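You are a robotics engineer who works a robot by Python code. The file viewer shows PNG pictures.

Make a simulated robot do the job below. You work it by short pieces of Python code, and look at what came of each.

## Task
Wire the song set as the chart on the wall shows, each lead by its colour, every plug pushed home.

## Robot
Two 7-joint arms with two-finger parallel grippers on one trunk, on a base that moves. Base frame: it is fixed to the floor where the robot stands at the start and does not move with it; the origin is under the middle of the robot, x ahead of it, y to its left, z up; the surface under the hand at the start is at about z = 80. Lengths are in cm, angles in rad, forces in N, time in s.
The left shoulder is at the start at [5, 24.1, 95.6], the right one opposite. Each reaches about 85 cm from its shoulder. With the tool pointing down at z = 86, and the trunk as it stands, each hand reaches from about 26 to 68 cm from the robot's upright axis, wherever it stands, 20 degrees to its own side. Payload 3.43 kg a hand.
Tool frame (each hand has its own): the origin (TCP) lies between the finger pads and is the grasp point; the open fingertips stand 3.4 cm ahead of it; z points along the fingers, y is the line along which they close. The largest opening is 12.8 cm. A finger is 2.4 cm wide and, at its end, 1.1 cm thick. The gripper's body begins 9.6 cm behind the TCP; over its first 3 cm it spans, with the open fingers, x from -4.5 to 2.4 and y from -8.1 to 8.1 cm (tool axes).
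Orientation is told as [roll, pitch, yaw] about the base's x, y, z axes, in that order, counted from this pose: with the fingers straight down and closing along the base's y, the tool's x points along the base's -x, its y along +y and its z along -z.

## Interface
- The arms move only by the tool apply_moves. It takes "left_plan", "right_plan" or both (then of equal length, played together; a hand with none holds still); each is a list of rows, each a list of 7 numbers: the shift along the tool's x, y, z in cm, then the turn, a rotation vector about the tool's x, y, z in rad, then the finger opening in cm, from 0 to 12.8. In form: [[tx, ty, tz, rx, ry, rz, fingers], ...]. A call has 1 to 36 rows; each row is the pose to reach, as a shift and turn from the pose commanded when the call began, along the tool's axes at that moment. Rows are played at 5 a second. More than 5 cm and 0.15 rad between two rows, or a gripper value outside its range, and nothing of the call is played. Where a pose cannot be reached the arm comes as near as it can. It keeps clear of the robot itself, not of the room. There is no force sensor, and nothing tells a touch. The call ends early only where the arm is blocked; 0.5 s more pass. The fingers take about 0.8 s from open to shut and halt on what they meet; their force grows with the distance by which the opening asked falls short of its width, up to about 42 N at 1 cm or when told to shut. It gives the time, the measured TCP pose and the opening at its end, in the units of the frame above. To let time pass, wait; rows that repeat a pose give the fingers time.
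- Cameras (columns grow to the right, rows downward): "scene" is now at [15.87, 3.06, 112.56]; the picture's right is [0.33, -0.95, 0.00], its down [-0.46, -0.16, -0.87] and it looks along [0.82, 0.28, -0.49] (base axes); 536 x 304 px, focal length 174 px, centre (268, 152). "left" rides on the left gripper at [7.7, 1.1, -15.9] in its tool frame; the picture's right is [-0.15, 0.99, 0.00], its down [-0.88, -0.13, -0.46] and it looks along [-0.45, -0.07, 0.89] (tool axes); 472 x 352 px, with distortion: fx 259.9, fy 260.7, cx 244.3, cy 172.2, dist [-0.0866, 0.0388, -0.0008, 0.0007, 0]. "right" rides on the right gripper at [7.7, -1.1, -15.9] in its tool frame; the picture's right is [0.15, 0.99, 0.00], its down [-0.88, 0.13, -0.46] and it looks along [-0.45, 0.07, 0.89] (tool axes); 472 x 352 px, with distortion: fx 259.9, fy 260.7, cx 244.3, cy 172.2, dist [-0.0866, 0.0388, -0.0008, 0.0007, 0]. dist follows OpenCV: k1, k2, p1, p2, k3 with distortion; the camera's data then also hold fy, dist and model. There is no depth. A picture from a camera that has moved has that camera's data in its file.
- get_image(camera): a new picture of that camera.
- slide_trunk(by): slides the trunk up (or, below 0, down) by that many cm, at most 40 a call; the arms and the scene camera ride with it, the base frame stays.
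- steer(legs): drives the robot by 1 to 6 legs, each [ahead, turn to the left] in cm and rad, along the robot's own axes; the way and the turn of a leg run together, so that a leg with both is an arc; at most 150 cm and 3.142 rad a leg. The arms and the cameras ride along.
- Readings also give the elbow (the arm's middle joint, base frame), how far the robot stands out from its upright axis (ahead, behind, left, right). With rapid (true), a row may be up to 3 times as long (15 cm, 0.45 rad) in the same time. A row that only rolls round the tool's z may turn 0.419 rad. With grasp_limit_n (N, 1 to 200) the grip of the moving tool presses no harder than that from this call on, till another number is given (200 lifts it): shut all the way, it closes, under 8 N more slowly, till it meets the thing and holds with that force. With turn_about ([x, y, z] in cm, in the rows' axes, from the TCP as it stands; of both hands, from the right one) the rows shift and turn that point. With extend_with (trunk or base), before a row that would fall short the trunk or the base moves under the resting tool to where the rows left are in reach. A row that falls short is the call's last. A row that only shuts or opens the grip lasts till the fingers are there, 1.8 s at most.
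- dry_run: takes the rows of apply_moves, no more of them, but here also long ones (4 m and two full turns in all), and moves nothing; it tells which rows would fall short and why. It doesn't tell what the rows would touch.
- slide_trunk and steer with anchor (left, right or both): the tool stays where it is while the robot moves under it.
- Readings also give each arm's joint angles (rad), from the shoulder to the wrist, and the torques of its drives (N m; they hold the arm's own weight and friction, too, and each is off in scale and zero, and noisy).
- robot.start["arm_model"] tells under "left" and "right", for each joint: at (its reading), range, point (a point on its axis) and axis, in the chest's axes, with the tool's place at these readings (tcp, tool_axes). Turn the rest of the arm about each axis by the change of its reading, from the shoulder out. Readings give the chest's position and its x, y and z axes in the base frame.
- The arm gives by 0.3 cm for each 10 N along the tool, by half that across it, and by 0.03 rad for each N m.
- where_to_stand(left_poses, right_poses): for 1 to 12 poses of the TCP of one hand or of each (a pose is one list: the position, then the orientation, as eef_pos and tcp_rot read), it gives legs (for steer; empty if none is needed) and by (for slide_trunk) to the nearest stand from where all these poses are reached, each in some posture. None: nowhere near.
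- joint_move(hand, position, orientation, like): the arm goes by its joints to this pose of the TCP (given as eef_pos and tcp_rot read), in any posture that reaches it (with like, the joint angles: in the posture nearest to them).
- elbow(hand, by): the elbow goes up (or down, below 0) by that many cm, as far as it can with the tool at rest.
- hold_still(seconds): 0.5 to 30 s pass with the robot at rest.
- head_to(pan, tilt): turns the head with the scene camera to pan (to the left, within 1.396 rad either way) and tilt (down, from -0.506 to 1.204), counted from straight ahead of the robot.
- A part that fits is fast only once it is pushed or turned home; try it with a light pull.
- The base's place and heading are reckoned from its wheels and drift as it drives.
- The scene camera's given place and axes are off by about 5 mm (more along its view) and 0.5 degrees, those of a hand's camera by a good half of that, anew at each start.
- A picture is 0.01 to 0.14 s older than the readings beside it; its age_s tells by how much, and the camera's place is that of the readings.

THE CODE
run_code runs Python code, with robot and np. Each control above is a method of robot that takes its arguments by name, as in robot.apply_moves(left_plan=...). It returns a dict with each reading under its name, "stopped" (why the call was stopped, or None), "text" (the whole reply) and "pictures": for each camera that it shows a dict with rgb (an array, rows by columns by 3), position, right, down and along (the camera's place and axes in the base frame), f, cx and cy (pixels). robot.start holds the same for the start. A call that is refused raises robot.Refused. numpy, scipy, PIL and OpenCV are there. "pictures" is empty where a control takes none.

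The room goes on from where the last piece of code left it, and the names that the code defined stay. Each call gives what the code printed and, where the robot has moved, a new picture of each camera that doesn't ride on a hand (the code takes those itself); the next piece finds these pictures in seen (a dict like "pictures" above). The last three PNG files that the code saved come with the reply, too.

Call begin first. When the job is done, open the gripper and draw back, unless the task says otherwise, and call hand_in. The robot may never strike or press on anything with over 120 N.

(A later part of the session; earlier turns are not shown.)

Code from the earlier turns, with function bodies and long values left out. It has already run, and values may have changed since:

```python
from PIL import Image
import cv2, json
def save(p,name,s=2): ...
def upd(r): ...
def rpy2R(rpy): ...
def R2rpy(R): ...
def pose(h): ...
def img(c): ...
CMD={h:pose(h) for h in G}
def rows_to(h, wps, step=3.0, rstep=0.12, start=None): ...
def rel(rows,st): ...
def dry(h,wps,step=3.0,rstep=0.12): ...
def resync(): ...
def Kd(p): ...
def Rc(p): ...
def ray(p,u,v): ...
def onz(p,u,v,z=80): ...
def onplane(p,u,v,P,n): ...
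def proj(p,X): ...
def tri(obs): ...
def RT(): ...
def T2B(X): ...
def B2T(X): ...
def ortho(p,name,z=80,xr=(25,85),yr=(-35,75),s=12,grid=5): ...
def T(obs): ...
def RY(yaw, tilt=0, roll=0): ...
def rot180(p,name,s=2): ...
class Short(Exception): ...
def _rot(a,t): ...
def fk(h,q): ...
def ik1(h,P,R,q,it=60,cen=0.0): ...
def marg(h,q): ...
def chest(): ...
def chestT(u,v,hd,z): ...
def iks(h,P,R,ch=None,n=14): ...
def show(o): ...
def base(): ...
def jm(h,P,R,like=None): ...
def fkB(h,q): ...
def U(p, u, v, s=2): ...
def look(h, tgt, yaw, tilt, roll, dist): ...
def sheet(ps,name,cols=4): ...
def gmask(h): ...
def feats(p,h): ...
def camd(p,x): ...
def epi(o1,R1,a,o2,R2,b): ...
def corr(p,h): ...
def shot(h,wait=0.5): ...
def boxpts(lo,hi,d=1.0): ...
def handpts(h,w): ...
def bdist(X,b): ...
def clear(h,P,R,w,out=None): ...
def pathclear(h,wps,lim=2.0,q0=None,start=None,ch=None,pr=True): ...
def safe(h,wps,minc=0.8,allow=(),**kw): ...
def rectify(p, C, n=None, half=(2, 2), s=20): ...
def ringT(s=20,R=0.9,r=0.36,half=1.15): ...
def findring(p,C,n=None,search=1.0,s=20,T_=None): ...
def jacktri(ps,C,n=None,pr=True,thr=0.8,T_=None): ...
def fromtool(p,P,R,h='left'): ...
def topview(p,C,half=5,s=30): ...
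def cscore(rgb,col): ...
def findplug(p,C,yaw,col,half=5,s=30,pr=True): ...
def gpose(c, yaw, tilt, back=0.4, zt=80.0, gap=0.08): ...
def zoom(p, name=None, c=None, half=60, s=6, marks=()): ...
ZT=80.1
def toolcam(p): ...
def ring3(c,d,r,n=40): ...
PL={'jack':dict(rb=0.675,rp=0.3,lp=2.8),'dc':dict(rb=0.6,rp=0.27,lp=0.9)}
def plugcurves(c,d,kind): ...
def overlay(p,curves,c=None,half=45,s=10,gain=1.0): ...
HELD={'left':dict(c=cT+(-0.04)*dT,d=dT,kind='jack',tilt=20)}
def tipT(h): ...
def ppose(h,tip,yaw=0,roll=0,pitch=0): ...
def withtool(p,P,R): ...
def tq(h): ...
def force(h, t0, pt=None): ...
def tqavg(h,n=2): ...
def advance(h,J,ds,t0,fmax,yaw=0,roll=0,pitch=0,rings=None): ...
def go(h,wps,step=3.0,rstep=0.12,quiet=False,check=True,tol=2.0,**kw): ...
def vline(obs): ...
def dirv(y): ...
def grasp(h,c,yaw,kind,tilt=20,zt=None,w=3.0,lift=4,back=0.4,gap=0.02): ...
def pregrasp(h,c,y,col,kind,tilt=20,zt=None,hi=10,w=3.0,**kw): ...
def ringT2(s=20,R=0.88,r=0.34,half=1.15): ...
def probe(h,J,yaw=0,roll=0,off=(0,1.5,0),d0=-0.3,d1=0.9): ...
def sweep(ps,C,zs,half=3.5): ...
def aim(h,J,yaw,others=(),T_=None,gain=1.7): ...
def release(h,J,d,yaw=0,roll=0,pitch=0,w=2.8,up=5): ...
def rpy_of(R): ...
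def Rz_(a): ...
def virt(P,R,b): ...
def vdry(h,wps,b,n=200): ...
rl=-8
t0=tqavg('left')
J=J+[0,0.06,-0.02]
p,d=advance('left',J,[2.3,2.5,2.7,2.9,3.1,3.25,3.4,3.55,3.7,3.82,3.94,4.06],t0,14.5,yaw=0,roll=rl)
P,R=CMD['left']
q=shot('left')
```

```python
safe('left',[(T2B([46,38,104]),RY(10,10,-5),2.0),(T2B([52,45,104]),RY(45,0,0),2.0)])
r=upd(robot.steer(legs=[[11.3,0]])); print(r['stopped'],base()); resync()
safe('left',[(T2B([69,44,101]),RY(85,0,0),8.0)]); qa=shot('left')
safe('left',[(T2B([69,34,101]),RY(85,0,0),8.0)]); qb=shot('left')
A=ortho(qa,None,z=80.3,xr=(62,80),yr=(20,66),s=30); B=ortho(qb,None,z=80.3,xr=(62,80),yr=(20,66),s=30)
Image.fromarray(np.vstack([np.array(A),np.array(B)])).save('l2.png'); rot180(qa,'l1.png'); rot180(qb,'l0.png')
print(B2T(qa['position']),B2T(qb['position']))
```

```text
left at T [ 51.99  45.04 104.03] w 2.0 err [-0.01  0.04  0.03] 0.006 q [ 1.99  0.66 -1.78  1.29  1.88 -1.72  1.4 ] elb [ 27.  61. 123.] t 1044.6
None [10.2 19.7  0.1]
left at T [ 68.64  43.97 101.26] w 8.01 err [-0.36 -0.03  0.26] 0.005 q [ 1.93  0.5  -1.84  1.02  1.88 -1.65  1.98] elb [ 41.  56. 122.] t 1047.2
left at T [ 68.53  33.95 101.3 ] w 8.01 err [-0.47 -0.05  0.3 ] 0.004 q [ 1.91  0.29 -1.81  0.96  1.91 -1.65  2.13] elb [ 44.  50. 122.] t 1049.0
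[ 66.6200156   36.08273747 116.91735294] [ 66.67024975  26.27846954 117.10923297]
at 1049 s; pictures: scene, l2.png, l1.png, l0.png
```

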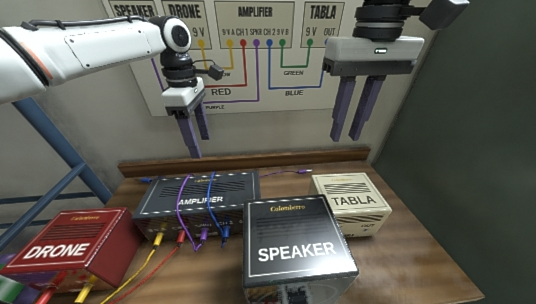

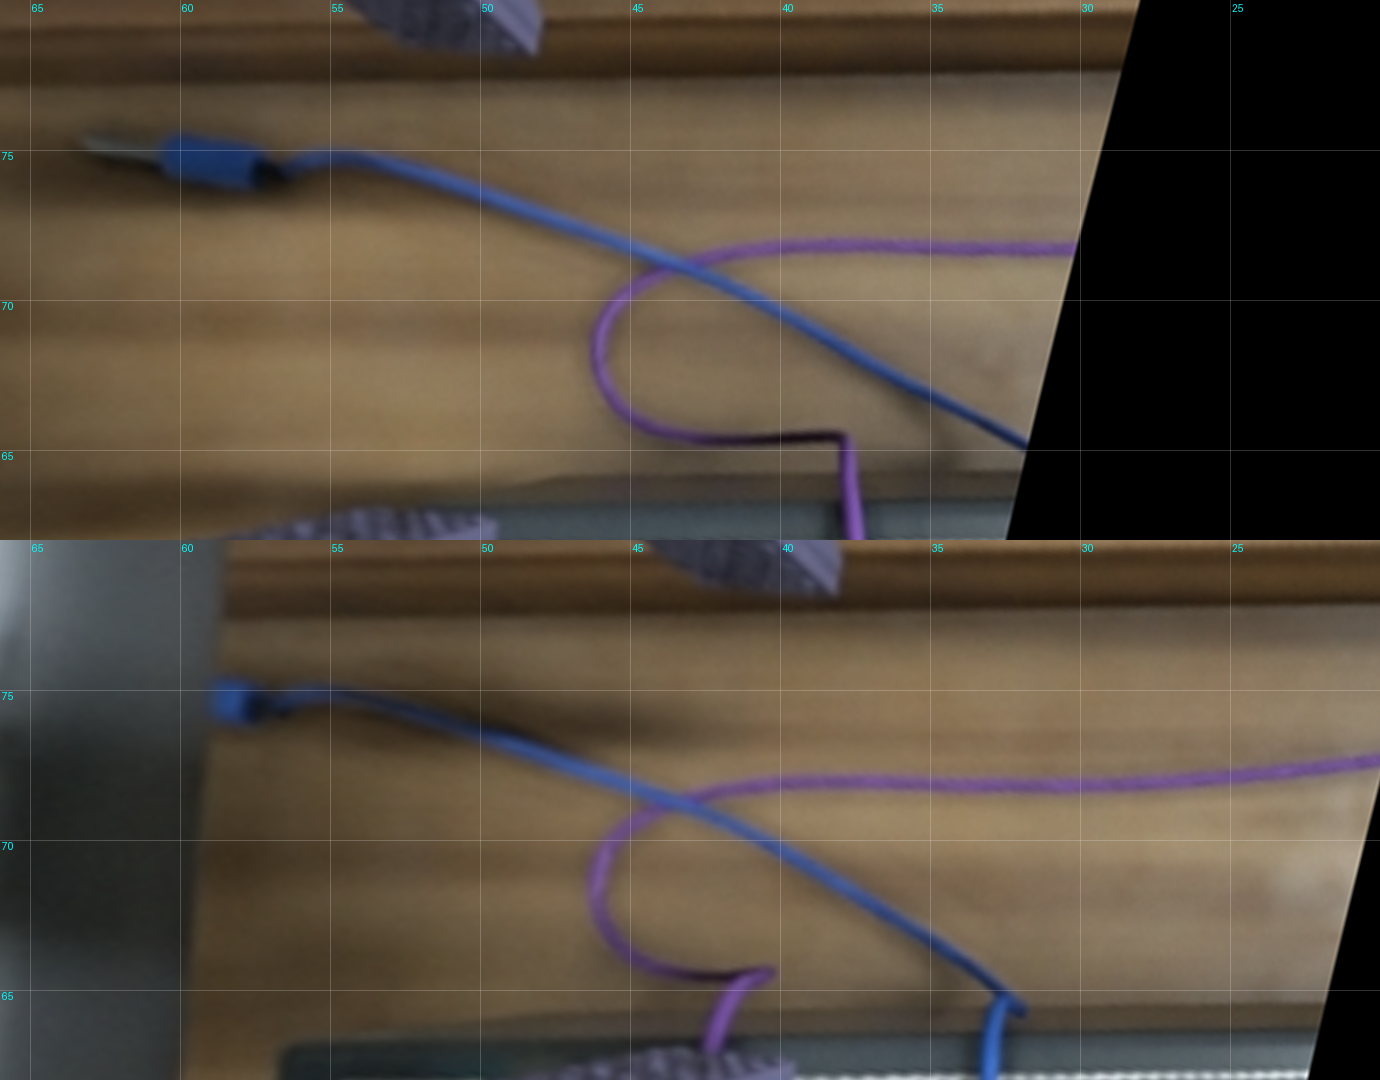

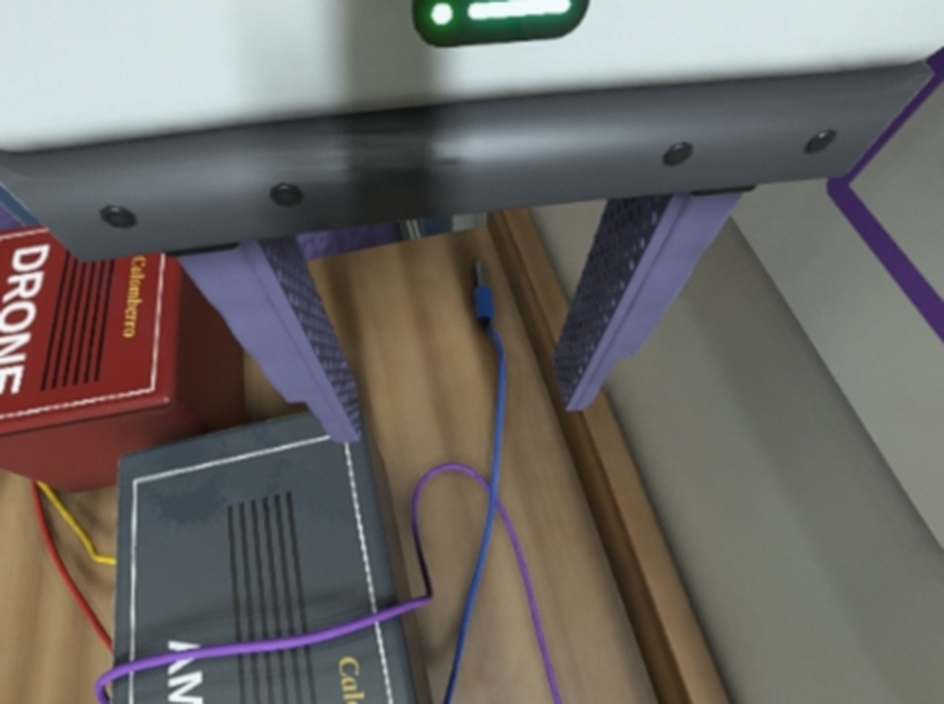

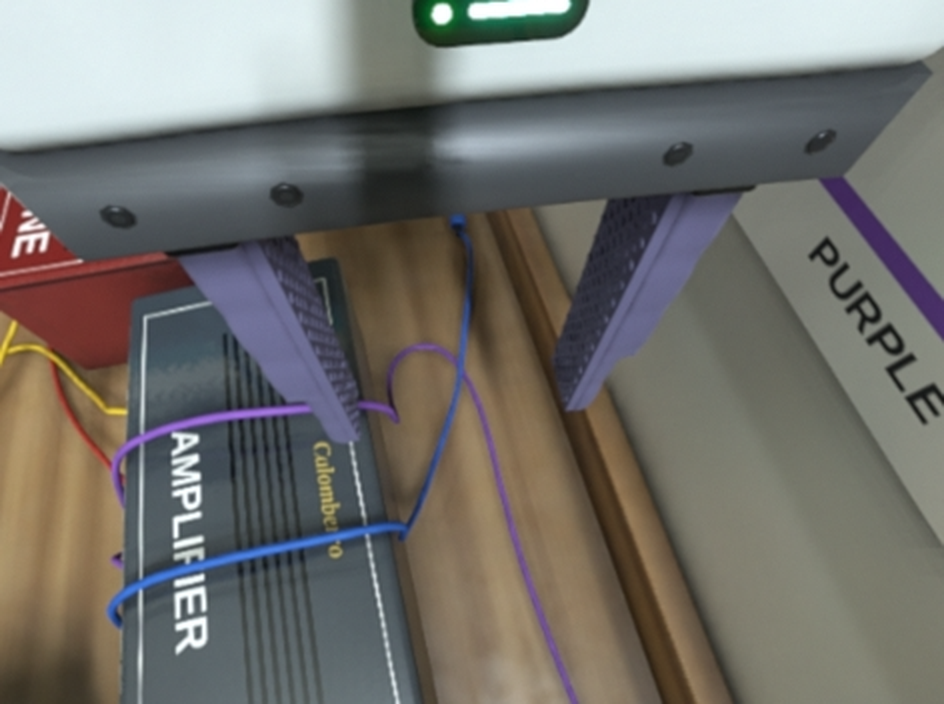

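```python
C=np.array([68.85,38.7,ZT]); R=RY(61,0)
safe('left',[(T2B(C+[0,0,15]),R,1.6),(T2B(C+[0,0,3.4+2.0]),R,1.6)],step=2.0)
q=shot('left'); rot180(q,'l1.png'); pc=withtool(q,*CMD['left'])
im,X=topview(pc,C+[0,0,0.25],5,60); im=im.copy()
for a in (-1.2,1.2):
    for b in (-1.9,-0.8,0.8,1.9):
        x=C+a*dirv(61)+b*dirv(151); cv2.circle(im,(int((C[1]-x[1])*60+300),int((C[0]-x[0])*60+300)),3,(0,255,255),-1)
Image.fromarray(im).save('l2.png')
```

```text
left at T [68.38 38.55 85.77] w 1.64 err [-0.47 -0.15  0.27] 0.008 q [ 1.67  0.44 -1.88  1.12  1.78 -1.37  1.71] elb [ 44.  55. 115.] t 1051.7
at 1052 s; pictures: scene, l1.png, l2.png
```

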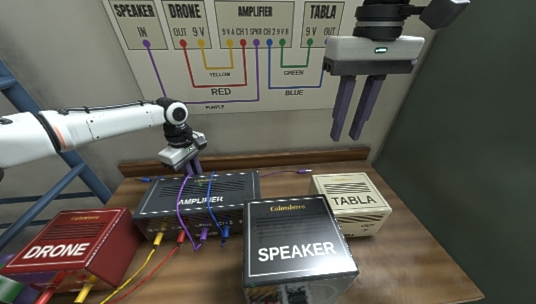

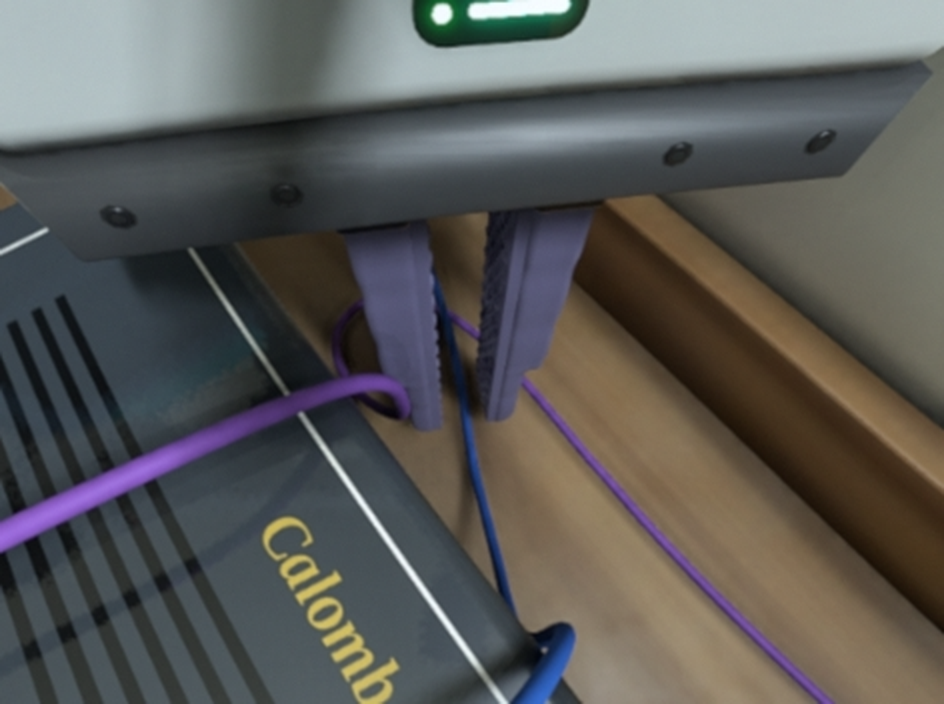

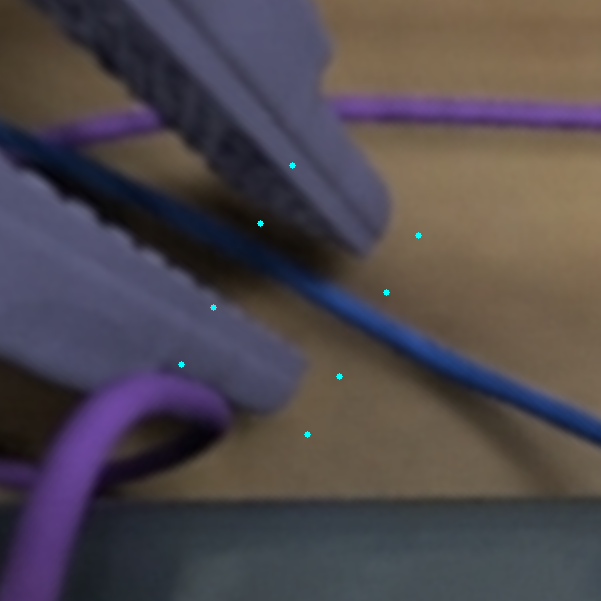

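```python
resync()
def pinch(h,C,yaw,w=1.6,lift=2.5):
    R=RY(yaw,0); P=T2B([C[0],C[1],ZT+3.4])
    go(h,[(P+[0,0,0.9],R,w)],step=1.0,quiet=True); go(h,[(P+[0,0,0.55],R,w)],quiet=True); t0=tqavg(h,2); L=[]
    for dz in np.arange(0.35,-0.6,-0.1):
        go(h,[(P+[0,0,dz],R,w)],quiet=True); upd(robot.hold_still(seconds=0.5)); Fz=force(h,t0,[0,0,3.4])[2]; L.append((round(float(dz),2),round(float(Fz),1)))
        if Fz>2.2: break
    print(L); z=dz+Fz/25+0.04
    go(h,[(P+[0,0,z+0.15],R,w),(P+[0,0,z],R,w)],quiet=True); a=shot(h)
    go(h,[(P+[0,0,z],R,0.7)]*2,quiet=True,grasp_limit_n=12); go(h,[(P+[0,0,z],R,0.1)]*4,quiet=True,grasp_limit_n=12)
    go(h,[(P+[0,0,z+lift],R,0.1)],step=1.0); return a,shot(h)
a,b=pinch('left',[68.5,38.4],61); rot180(a,'l1.png'); rot180(b,'l2.png')
```

```text
[(0.35, 0.1), (0.25, -0.0), (0.15, -0.1), (0.05, -0.0), (-0.05, 1.9), (-0.15, 3.8)]
left at T [68.68 38.31 85.95] w 0.36 err [ 0.18 -0.09 -0.09] 0.006 q [ 1.67  0.43 -1.86  1.1   1.76 -1.39  1.7 ] elb [ 44.  54. 115.] t 1065.6
at 1066 s; pictures: scene, l1.png, l2.png
```

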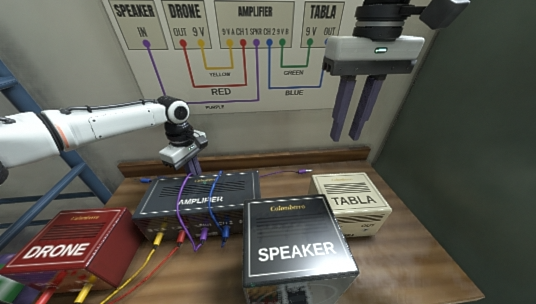

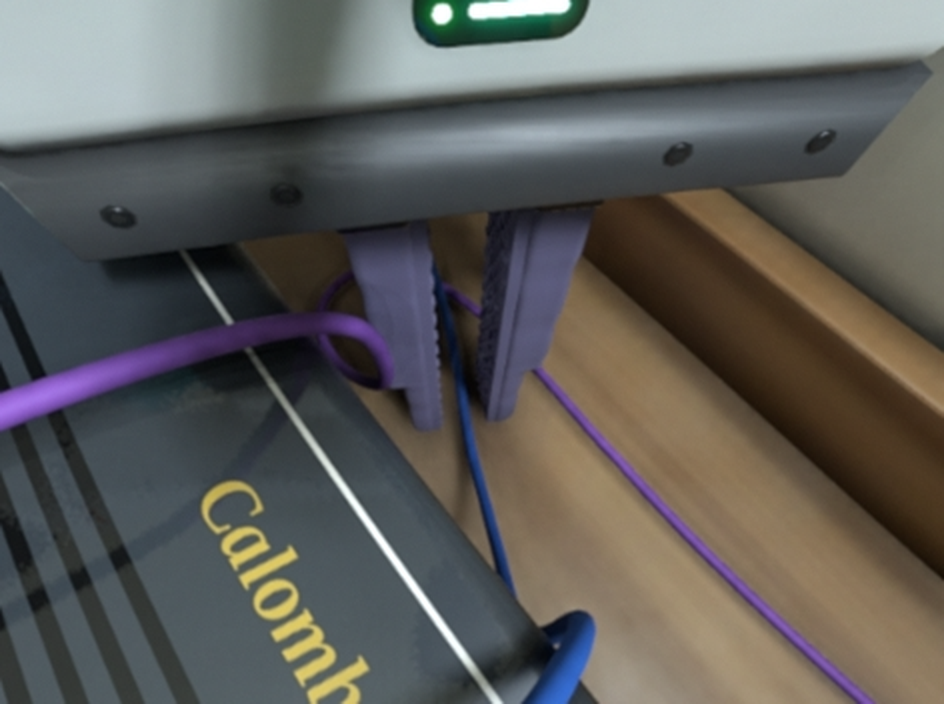

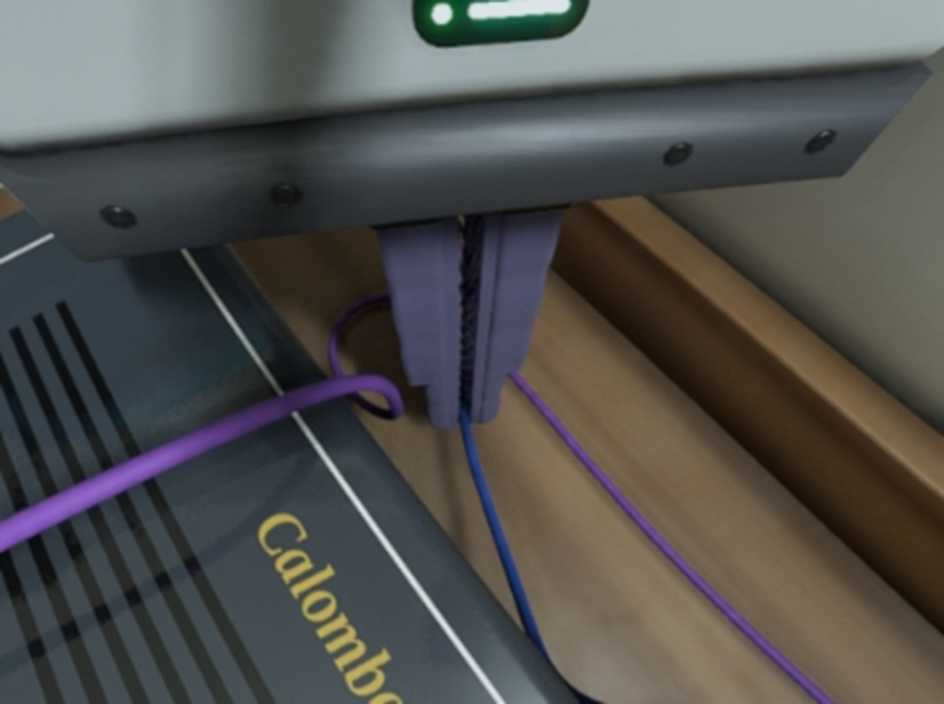

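```python
F=lambda u,v,z:T2B([u,v,z+3.4])
safe('left',[(F(68.5,42,89),RY(61,0),0.1),(F(67,48,95),RY(55,0),0.1)],step=1.2)
q=shot('left'); rot180(q,'l1.png')
safe('left',[(F(61.5,52,95),RY(45,0),0.1)],step=1.0)
q=shot('left'); rot180(q,'l2.png')
p=img('scene'); Image.fromarray(p['rgb'][100:260,70:270]).resize((1200,960),Image.LANCZOS).save('s0.png')
```

```text
left at T [67.35 48.04 98.39] w 0.36 err [ 0.35  0.04 -0.01] 0.006 q [ 1.89  0.64 -1.83  1.14  1.83 -1.62  1.44] elb [ 39.  60. 120.] t 1069.7
Traceback (most recent call last):
  File "code154", line 4, in <module>
    safe('left',[(F(61.5,52,95),RY(45,0),0.1)],step=1.0)
    ~~~~^^^^^^^^^^^^^^^^^^^^^^^^^^^^^^^^^^^^^^^^^^^^^^^^
  File "code28", line 46, in safe
    if bad: raise Short('too near '+str(bad))
            ^^^^^^^^^^^^^^^^^^^^^^^^^^^^^^^^^
Short: too near {'arm-ladder': 0.7}
at 1071 s; pictures: scene, l1.png
```

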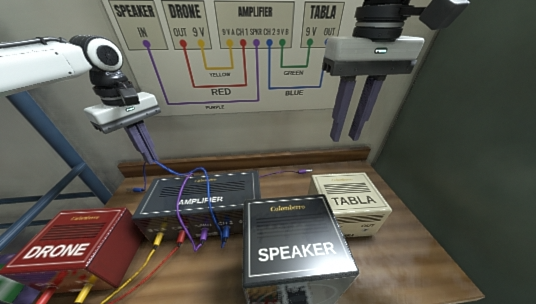

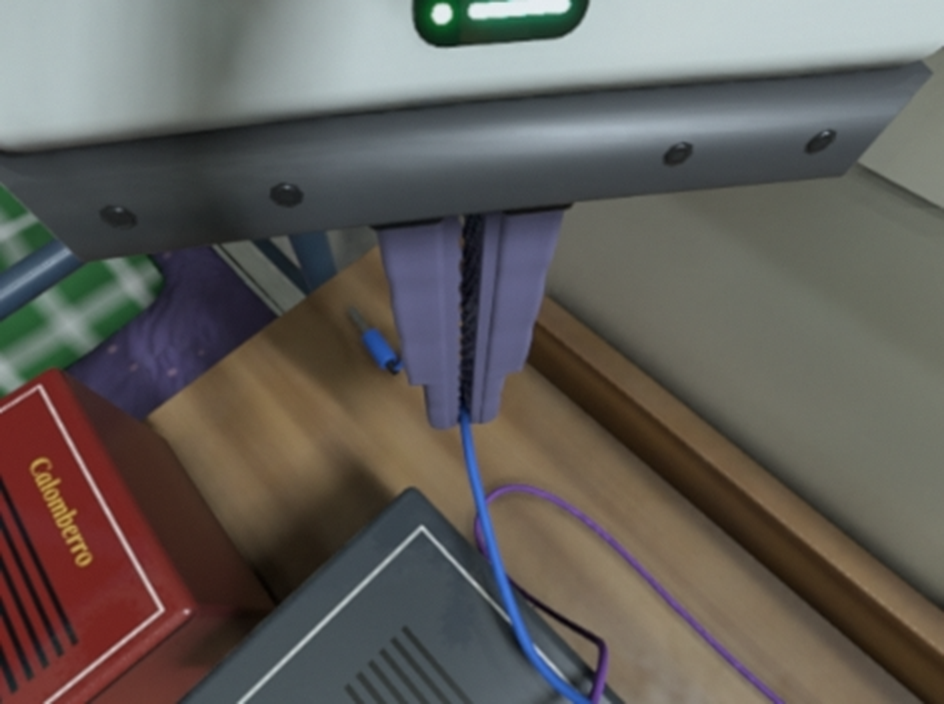

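```python
A=ortho(q,None,z=80.8,xr=(58,80),yr=(40,68),s=24)
safe('left',[(F(67,44,91.5),RY(70,0),0.1)],step=1.0)
q=shot('left'); B=ortho(q,None,z=80.8,xr=(58,80),yr=(40,68),s=24)
Image.fromarray(np.hstack([np.array(A),np.array(B)])).save('l2.png'); rot180(q,'l1.png')
p=img('scene'); Image.fromarray(p['rgb'][100:260,70:270]).resize((1200,960),Image.LANCZOS).save('s0.png')
```

```text
left at T [67.41 44.2  94.89] w 0.36 err [ 0.41  0.2  -0.01] 0.003 q [ 1.83  0.58 -1.84  1.19  1.82 -1.55  1.79] elb [ 41.  59. 119.] t 1072.5
at 1073 s; pictures: scene, l2.png, l1.png, s0.png
```

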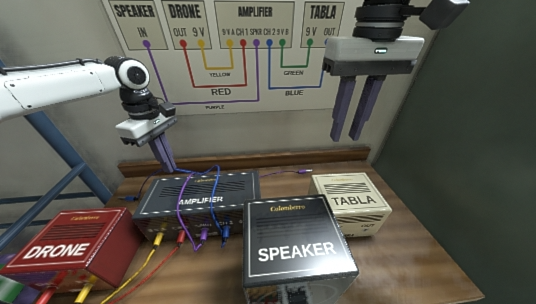

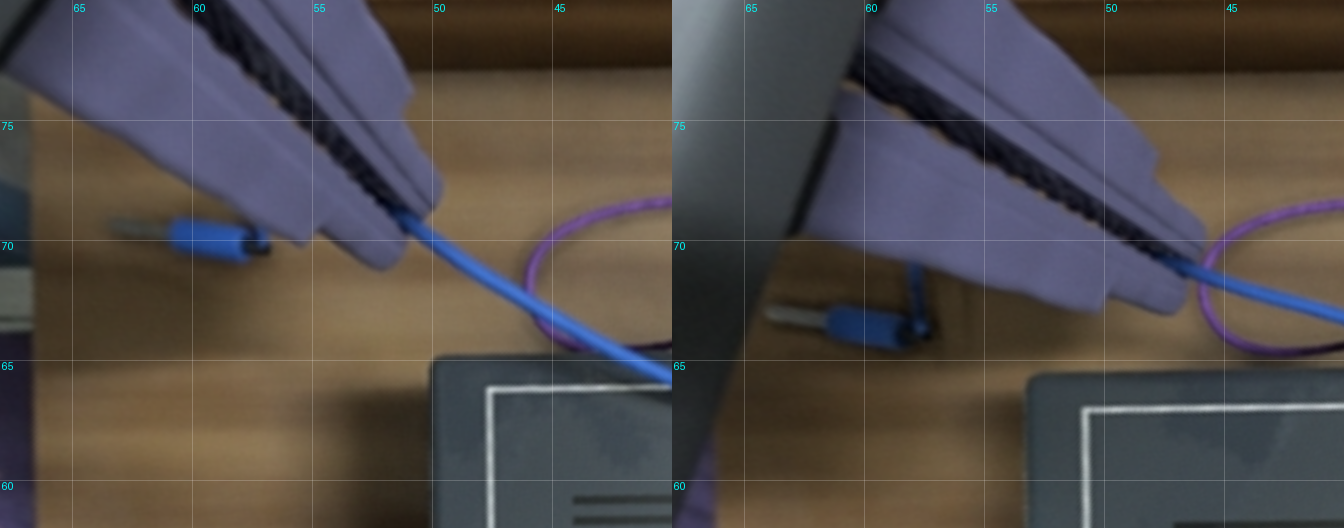

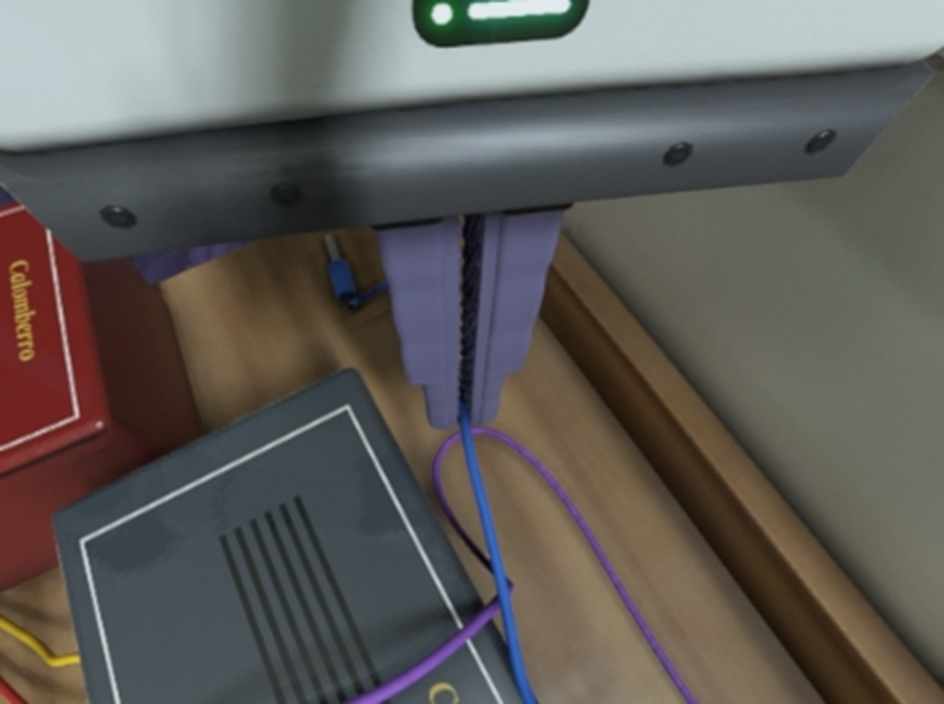

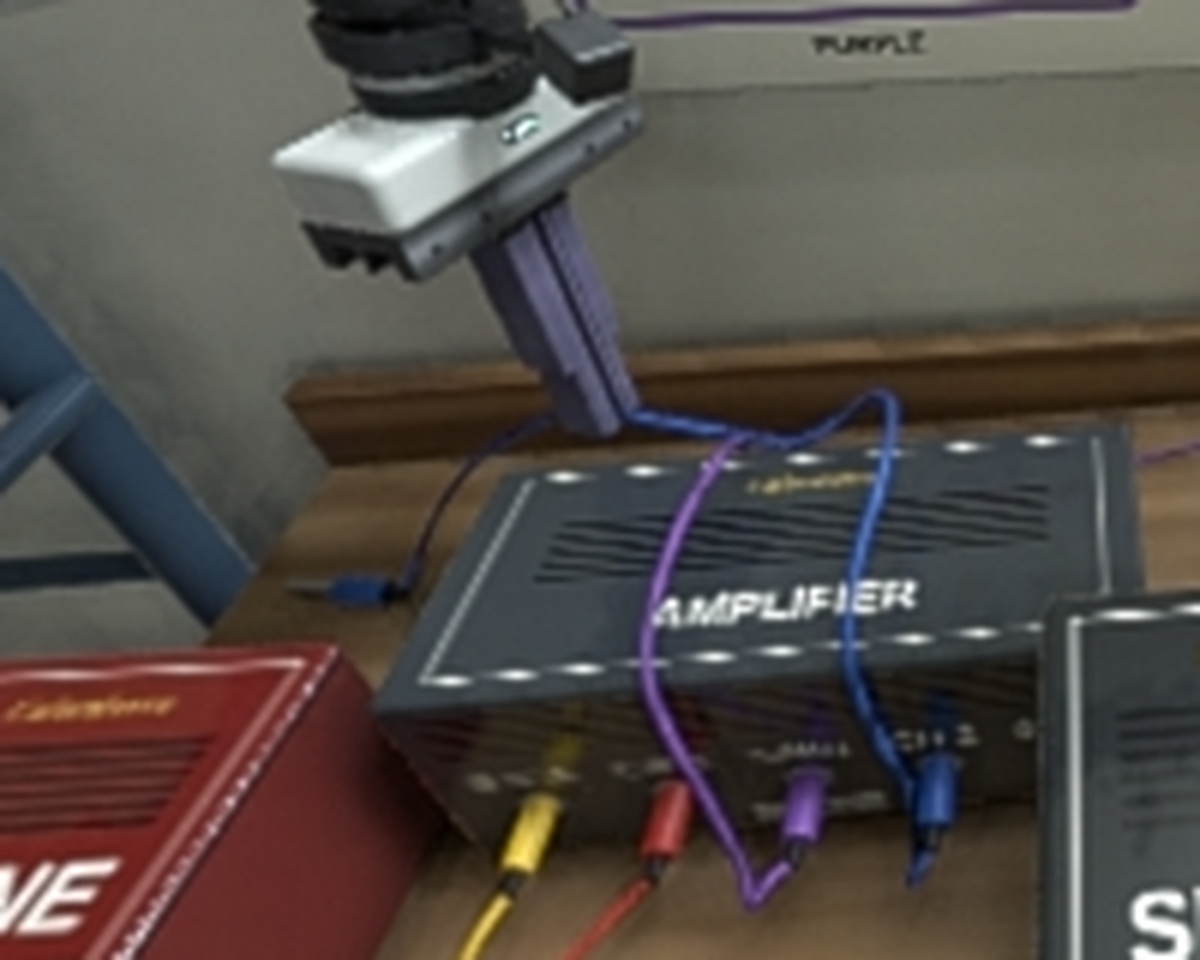

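```python
safe('left',[(F(67.5,38.5,88),RY(80,0),0.1),(F(68.3,35.5,82),RY(85,0),0.1)],step=0.8)
q=shot('left'); rot180(q,'l0.png')
P,R=CMD['left']; go('left',[(P,R,1.8)]*3,quiet=True,grasp_limit_n=40); go('left',[(P+[0,0,13],R,1.8)],step=2.0,quiet=True)
safe('left',[(T2B([67,52,99]),RY(85,5),5.0)])
q=shot('left'); ortho(q,'l2.png',z=80.8,xr=(56,80),yr=(36,68),s=30); rot180(q,'l1.png')
```

```text
near {'finger-amp': 1.8, 'finger-table': 1.9}
left at T [68.43 35.59 85.3 ] w 0.36 err [ 0.13  0.09 -0.1 ] 0.013 q [ 1.68  0.36 -1.9   1.09  1.79 -1.36  2.16] elb [ 44.  53. 115.] t 1077.4
left at T [67.33 51.99 99.31] w 5.04 err [ 0.33 -0.01  0.31] 0.011 q [ 1.92  0.67 -1.87  1.14  1.77 -1.64  1.91] elb [ 39.  61. 121.] t 1082.7
at 1083 s; pictures: scene, l0.png, l2.png, l1.png
```

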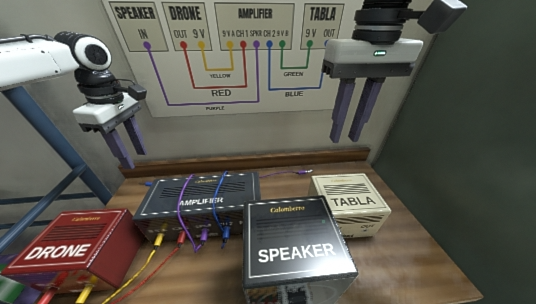

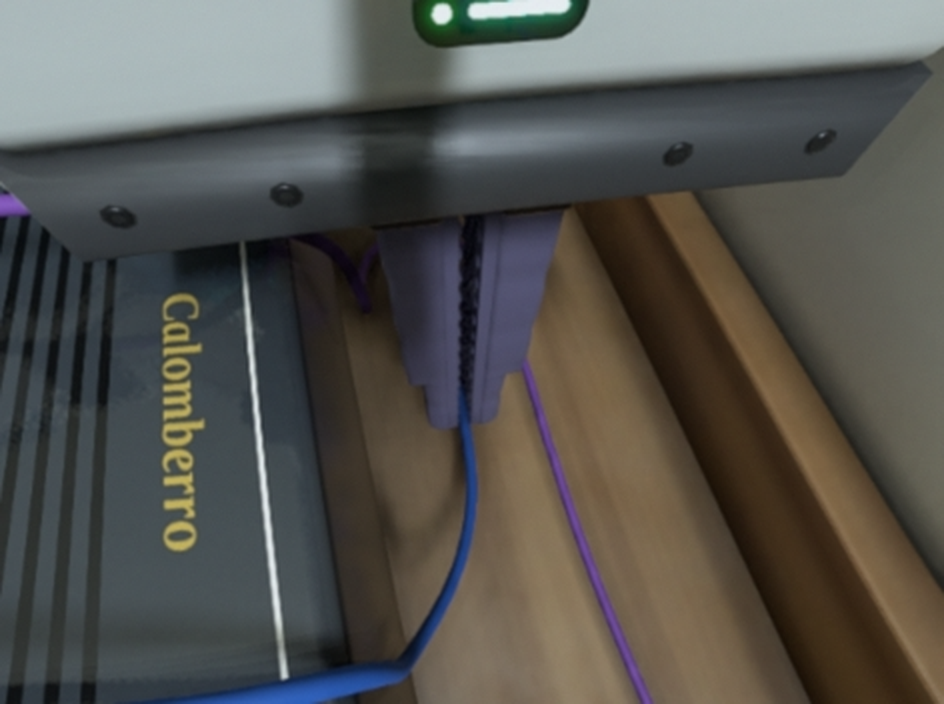

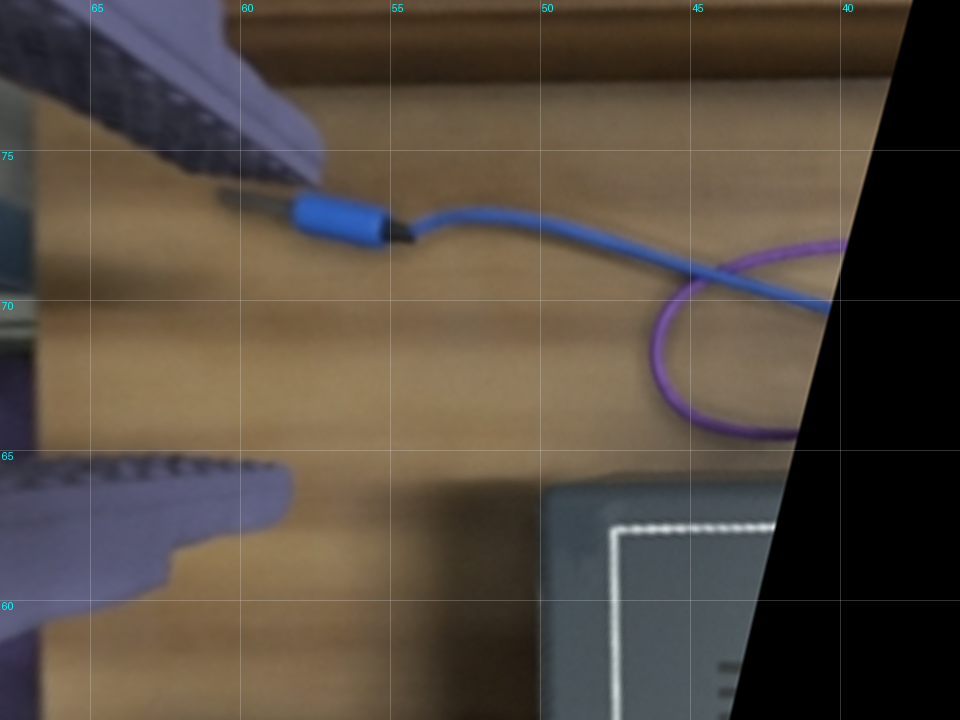

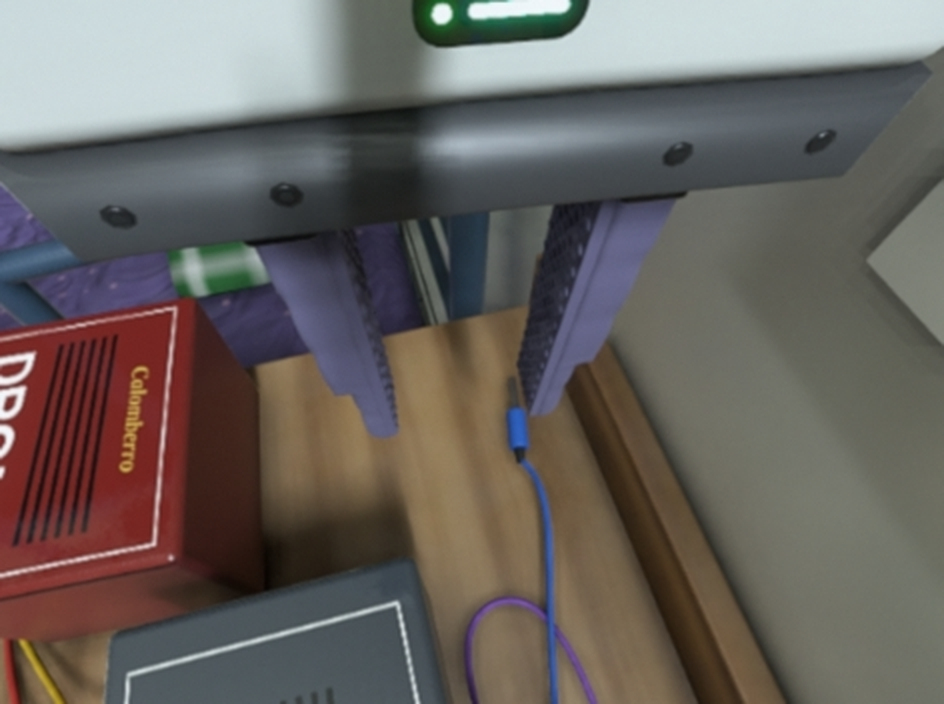

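```python
resync()
def gpose2(c,yaw,tilt,roll,w,gap,back=0.4,zt=None):
    zt=ZT if zt is None else zt
    R=RY(yaw,tilt,roll); low=min((R@np.array([x,y,0]))[2] for x in (-1.2,1.2) for y in (-w/2-1.1,w/2+1.1))
    ztip=zt+gap-low; dz=(c[2]-ztip)/(-R[2,2])
    return T2B(np.array(c)-back*dirv(yaw))-R[:,2]*(3.4-dz),R
c=np.array([72.55,56.65,ZT+0.675]); y=77.5
P,R=gpose2(c,y,20,-10,2.6,0.15)
print({k:round(v,1) for k,v in clear('left',P,R,2.6).items() if v<3})
safe('left',[(P-R[:,2]*9,R,2.6),(P-R[:,2]*2.3,R,2.6)],step=1.5)
pg=shot('left'); pc=withtool(pg,*CMD['left']); c2,y2,im2=findplug(pc,c,y,'blue'); c2=c2-0.25*dirv(y2)
Image.fromarray(overlay(pc,plugcurves(T2B(c2),RT()@dirv(y2),'jack'),gain=1.5,half=45)).save('l2.png'); rot180(pg,'l1.png')
```

```text
{('finger', 'table'): np.float64(0.1), ('finger', 'lip'): np.float64(2.3), ('body', 'amp'): np.float64(2.7), ('body', 'wall'): np.float64(3.0), ('cam', 'amp'): np.float64(2.4)}
left at T [70.98 54.66 86.05] w 2.65 err [-0.08  0.19 -0.3 ] 0.004 q [ 1.77  0.66 -2.05  1.29  1.42 -1.26  2.06] elb [ 40.  61. 116.] t 1085.6
blue centre [72.8  56.65] yaw 78.7 L 3.56 W 1.46
at 1086 s; pictures: scene, l2.png, l1.png
```

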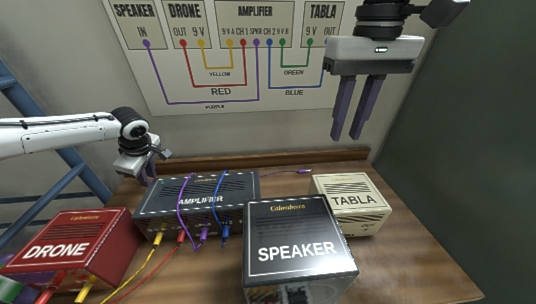

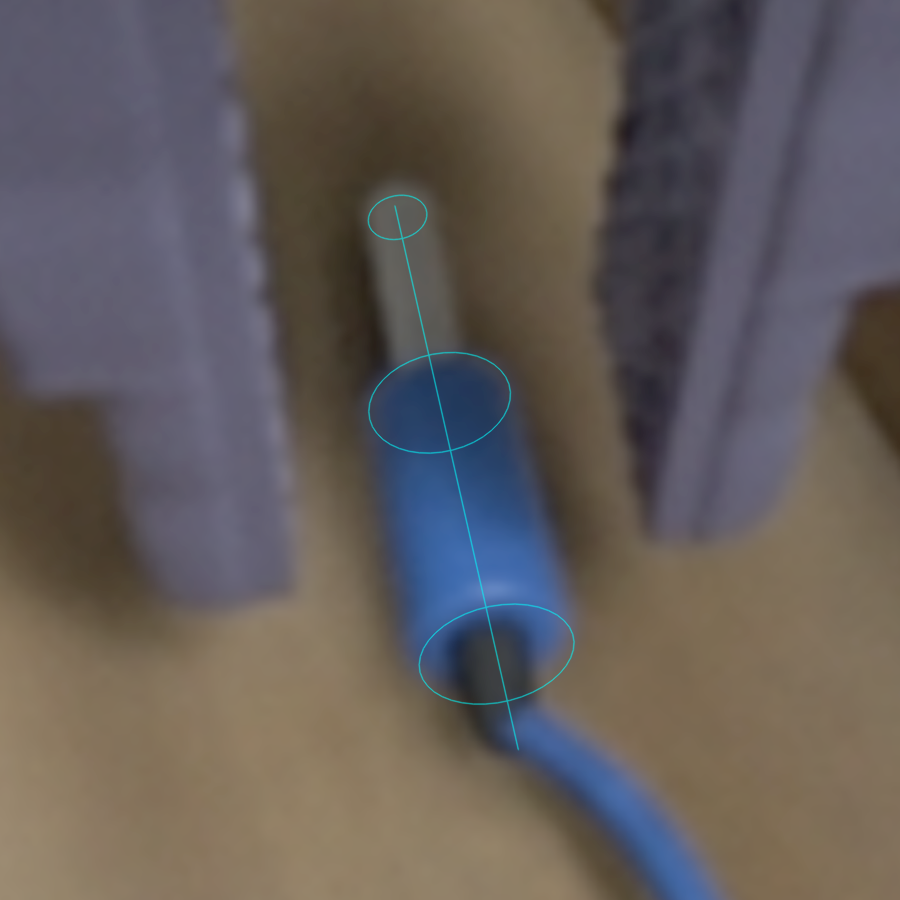

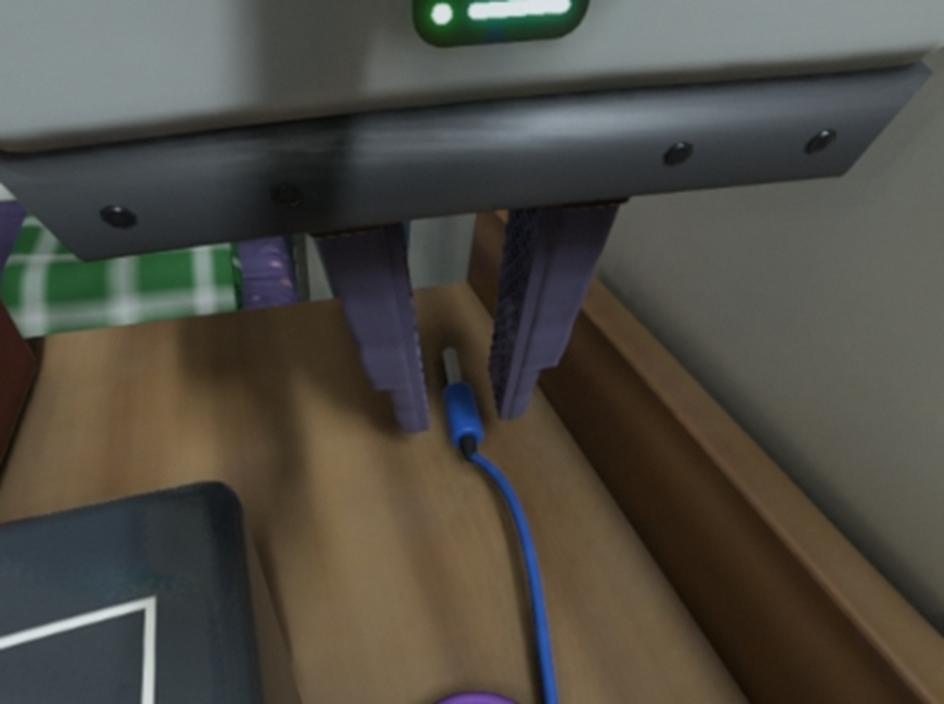

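```python
def grasp2(h,c,yaw,kind,tilt=20,roll=0,w=2.6,lift=4,hi=0.65):
    rb=PL[kind]['rb']; gp=lambda z,ww,g:gpose2(np.array([c[0],c[1],z+rb]),yaw,tilt,roll,ww,g,zt=z)
    P,R=gp(ZT,w,0); print({k:round(float(v),1) for k,v in clear(h,P,R,w).items() if v<3})
    go(h,[(P+[0,0,hi+0.6],R,w)],step=1.5,quiet=True); go(h,[(P+[0,0,hi+0.2],R,w)],step=1.5,quiet=True); t0=tqavg(h,2); L=[]
    for dz in np.arange(hi,-0.7,-0.1):
        go(h,[(P+[0,0,dz],R,w)],quiet=True); upd(robot.hold_still(seconds=0.5)); Fz=force(h,t0,[0,0,3.4])[2]; L.append((round(float(dz),2),round(float(Fz),1)))
        if Fz>2.2: break
    else: print(L); raise Short('no touch')
    zc=ZT+dz+Fz/25; print('touch',L,'table at %.2f'%zc)
    if abs(zc-ZT)>0.5: raise Short('touch at an odd height')
    wc=2*rb+0.55; P,R=gp(zc,wc,0.02); go(h,[(P+[0,0,0.2],R,w),(P+[0,0,0.05],R,w)],quiet=True); pre=shot(h)
    go(h,[(P,R,wc),(P,R,wc)],quiet=True); go(h,[(P,R,0.0)]*3,grasp_limit_n=40,quiet=True); upd(robot.hold_still(seconds=0.5))
    go(h,[(P-R[:,2]*0+[0,0,lift],R,0.0)],step=1.0); p=shot(h)
    HELD[h]=dict(c=R.T@(T2B([c[0],c[1],zc+rb])-P),d=R.T@RT()@dirv(yaw),kind=kind,tilt=tilt)
    H=HELD[h]; Image.fromarray(np.hstack([overlay(toolcam(q),plugcurves(H['c'],H['d'],kind),gain=1.6,half=42) for q in (pre,p)])).save('l0.png')
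    return pre,p
pre,p=grasp2('left',c2,y2,'jack',tilt=20,roll=-5); print(HELD['left'])
```

```text
{('finger', 'table'): -0.0, ('finger', 'lip'): 1.7, ('body', 'amp'): 2.6, ('body', 'wall'): 1.4}
touch [(0.65, -0.3), (0.55, 0.0), (0.45, 0.4), (0.35, 0.1), (0.25, 0.0), (0.15, 2.1), (0.05, 3.0)] table at 80.27
left at T [71.97 55.22 87.75] w 1.17 err [-0.21  0.27 -0.31] 0.006 q [ 1.77  0.58 -2.04  1.11  1.52 -1.36  1.93] elb [ 41.  59. 116.] t 1100.4
{'c': array([-3.75877048e-01, -9.04324261e-15,  3.46473549e+00]), 'd': array([-9.39692621e-01, -1.43426590e-16,  3.42020143e-01]), 'kind': 'jack', 'tilt': 20}
at 1101 s; pictures: scene, l0.png
```

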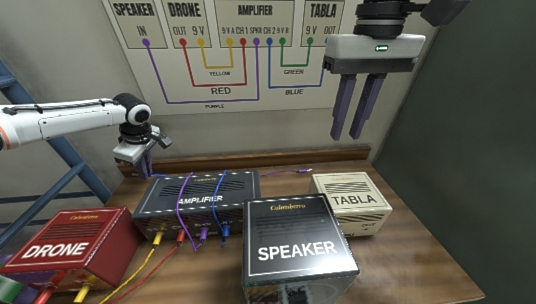

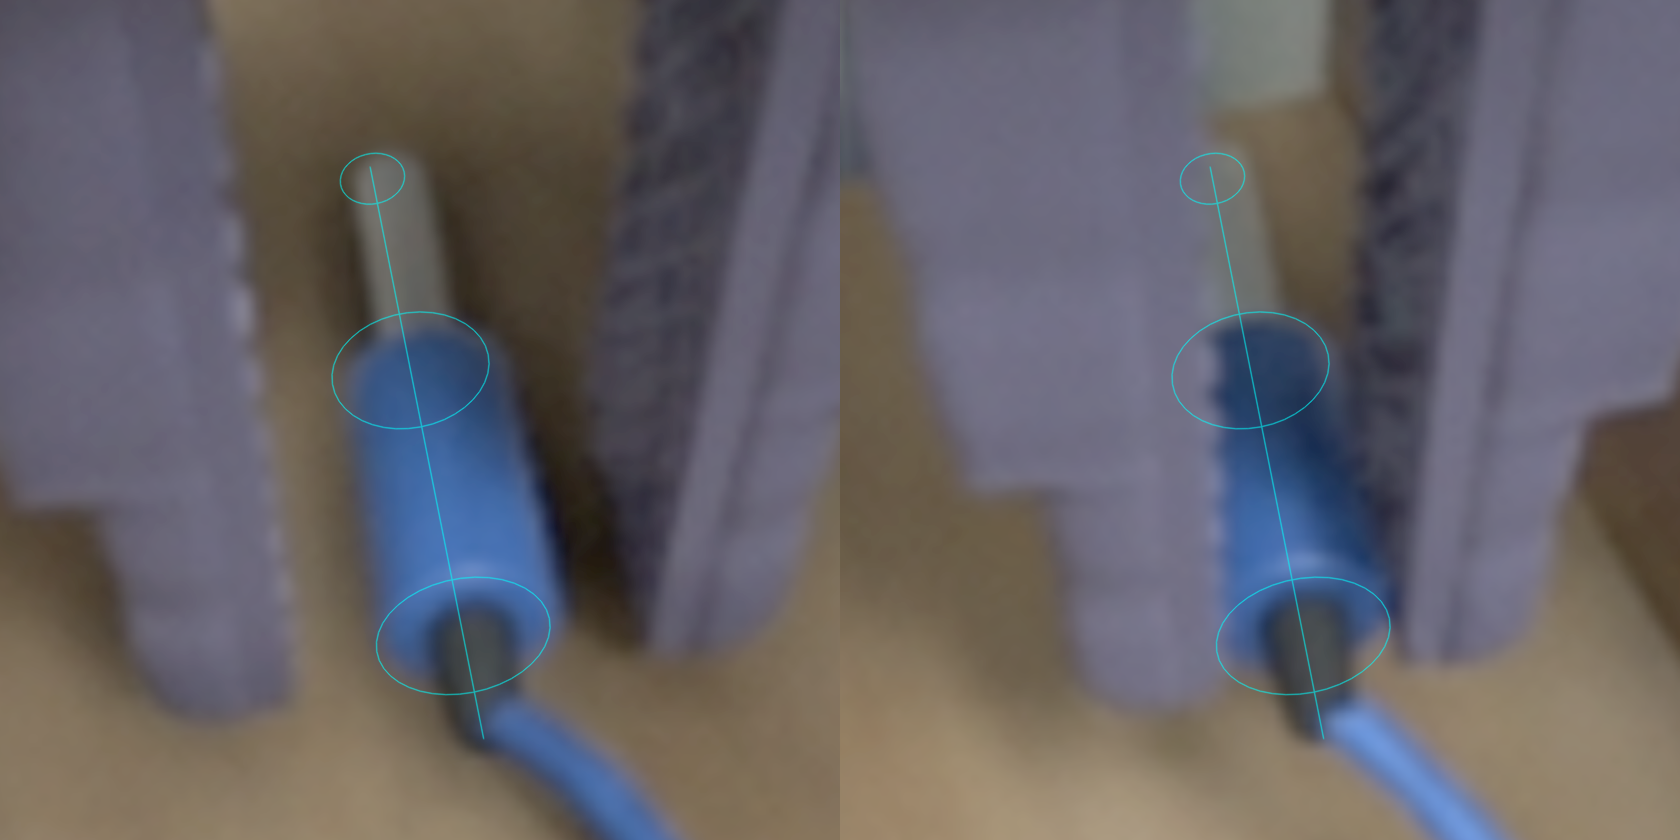

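```python
safe('left',[(T2B([69,53,96]),RY(75,20),0.0),(T2B([67,40,103]),RY(30,20),0.0),(T2B([65,28,104]),RY(-10,20),0.0)],step=2.0)
q=shot('left'); rot180(q,'l1.png')
for (cu,cv,y) in [(65,10.8,0),(67,10,-20),(67,9,-45),(68,8,-60),(68.5,9,-80)]:
    P,R=gpose(np.array([cu,cv,ZT+0.675]),y,20,zt=ZT,gap=0.04)
    print((cu,cv,y),[{k:round(float(v),1) for k,v in clear(h,P,R,3.0).items() if v<3.5 and k[1]!='table'} for h in ('left','right')])
    vdry('left',[(P+[0,0,12],R),(P,R)],(10,19,-21),150); vdry('right',[(P+[0,0,14],R),(P,R)],(10,19.5,0),150)
```

```text
near {'body-wall': 1.8}
left at T [ 65.09  28.19 103.62] w 1.27 err [ 0.09  0.19 -0.38] 0.006 q [ 1.98  0.45 -1.72  1.54  1.67 -1.4   0.92] elb [ 41.  55. 124.] t 1105.4
(65, 10.8, 0) [{('body', 'tabla'): 0.3, ('body', 'amp'): 0.3, ('cam', 'speaker'): 1.0}, {('body', 'tabla'): 0.3, ('body', 'amp'): 0.3, ('cam', 'speaker'): 1.0}]
(10, 19, -21) 9 every row is in reach
(10, 19.5, 0) 12 every row is in reach
(67, 10, -20) [{('finger', 'amp'): 2.7, ('body', 'tabla'): 1.7, ('body', 'amp'): 0.3, ('cam', 'amp'): 2.7}, {('finger', 'amp'): 2.7, ('body', 'tabla'): 1.7, ('body', 'amp'): 0.3, ('cam', 'speaker'): 3.4, ('cam', 'amp'): 2.9}]
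(10, 19, -21) 8 every row is in reach
(10, 19.5, 0) 12 every row is in reach
(67, 9, -45) [{('finger', 'amp'): 2.8, ('body', 'tabla'): 2.7, ('body', 'amp'): 2.0, ('cam', 'amp'): 2.5}, {('finger', 'amp'): 2.8, ('body', 'tabla'): 2.7, ('body', 'amp'): 2.0, ('cam', 'amp'): 2.5}]
(10, 19, -21) 7 every row is in reach
(10, 19.5, 0) 13 every row is in reach
(68, 8, -60) [{('body', 'tabla'): 3.2, ('cam', 'amp'): 2.5}, {('body', 'tabla'): 3.2, ('cam', 'amp'): 2.5}]
(10, 19, -21) 9 every row is in reach
(10, 19.5, 0) 15 every row is in reach
(68.5, 9, -80) [{('body', 'amp'): 2.7, ('cam', 'amp'): 3.0}, {('body', 'amp'): 2.7, ('cam', 'amp'): 2.7}]
(10, 19, -21) 12 every row is in reach
(10, 19.5, 0) 17 every row is in reach
at 1106 s; pictures: scene, l1.png
```

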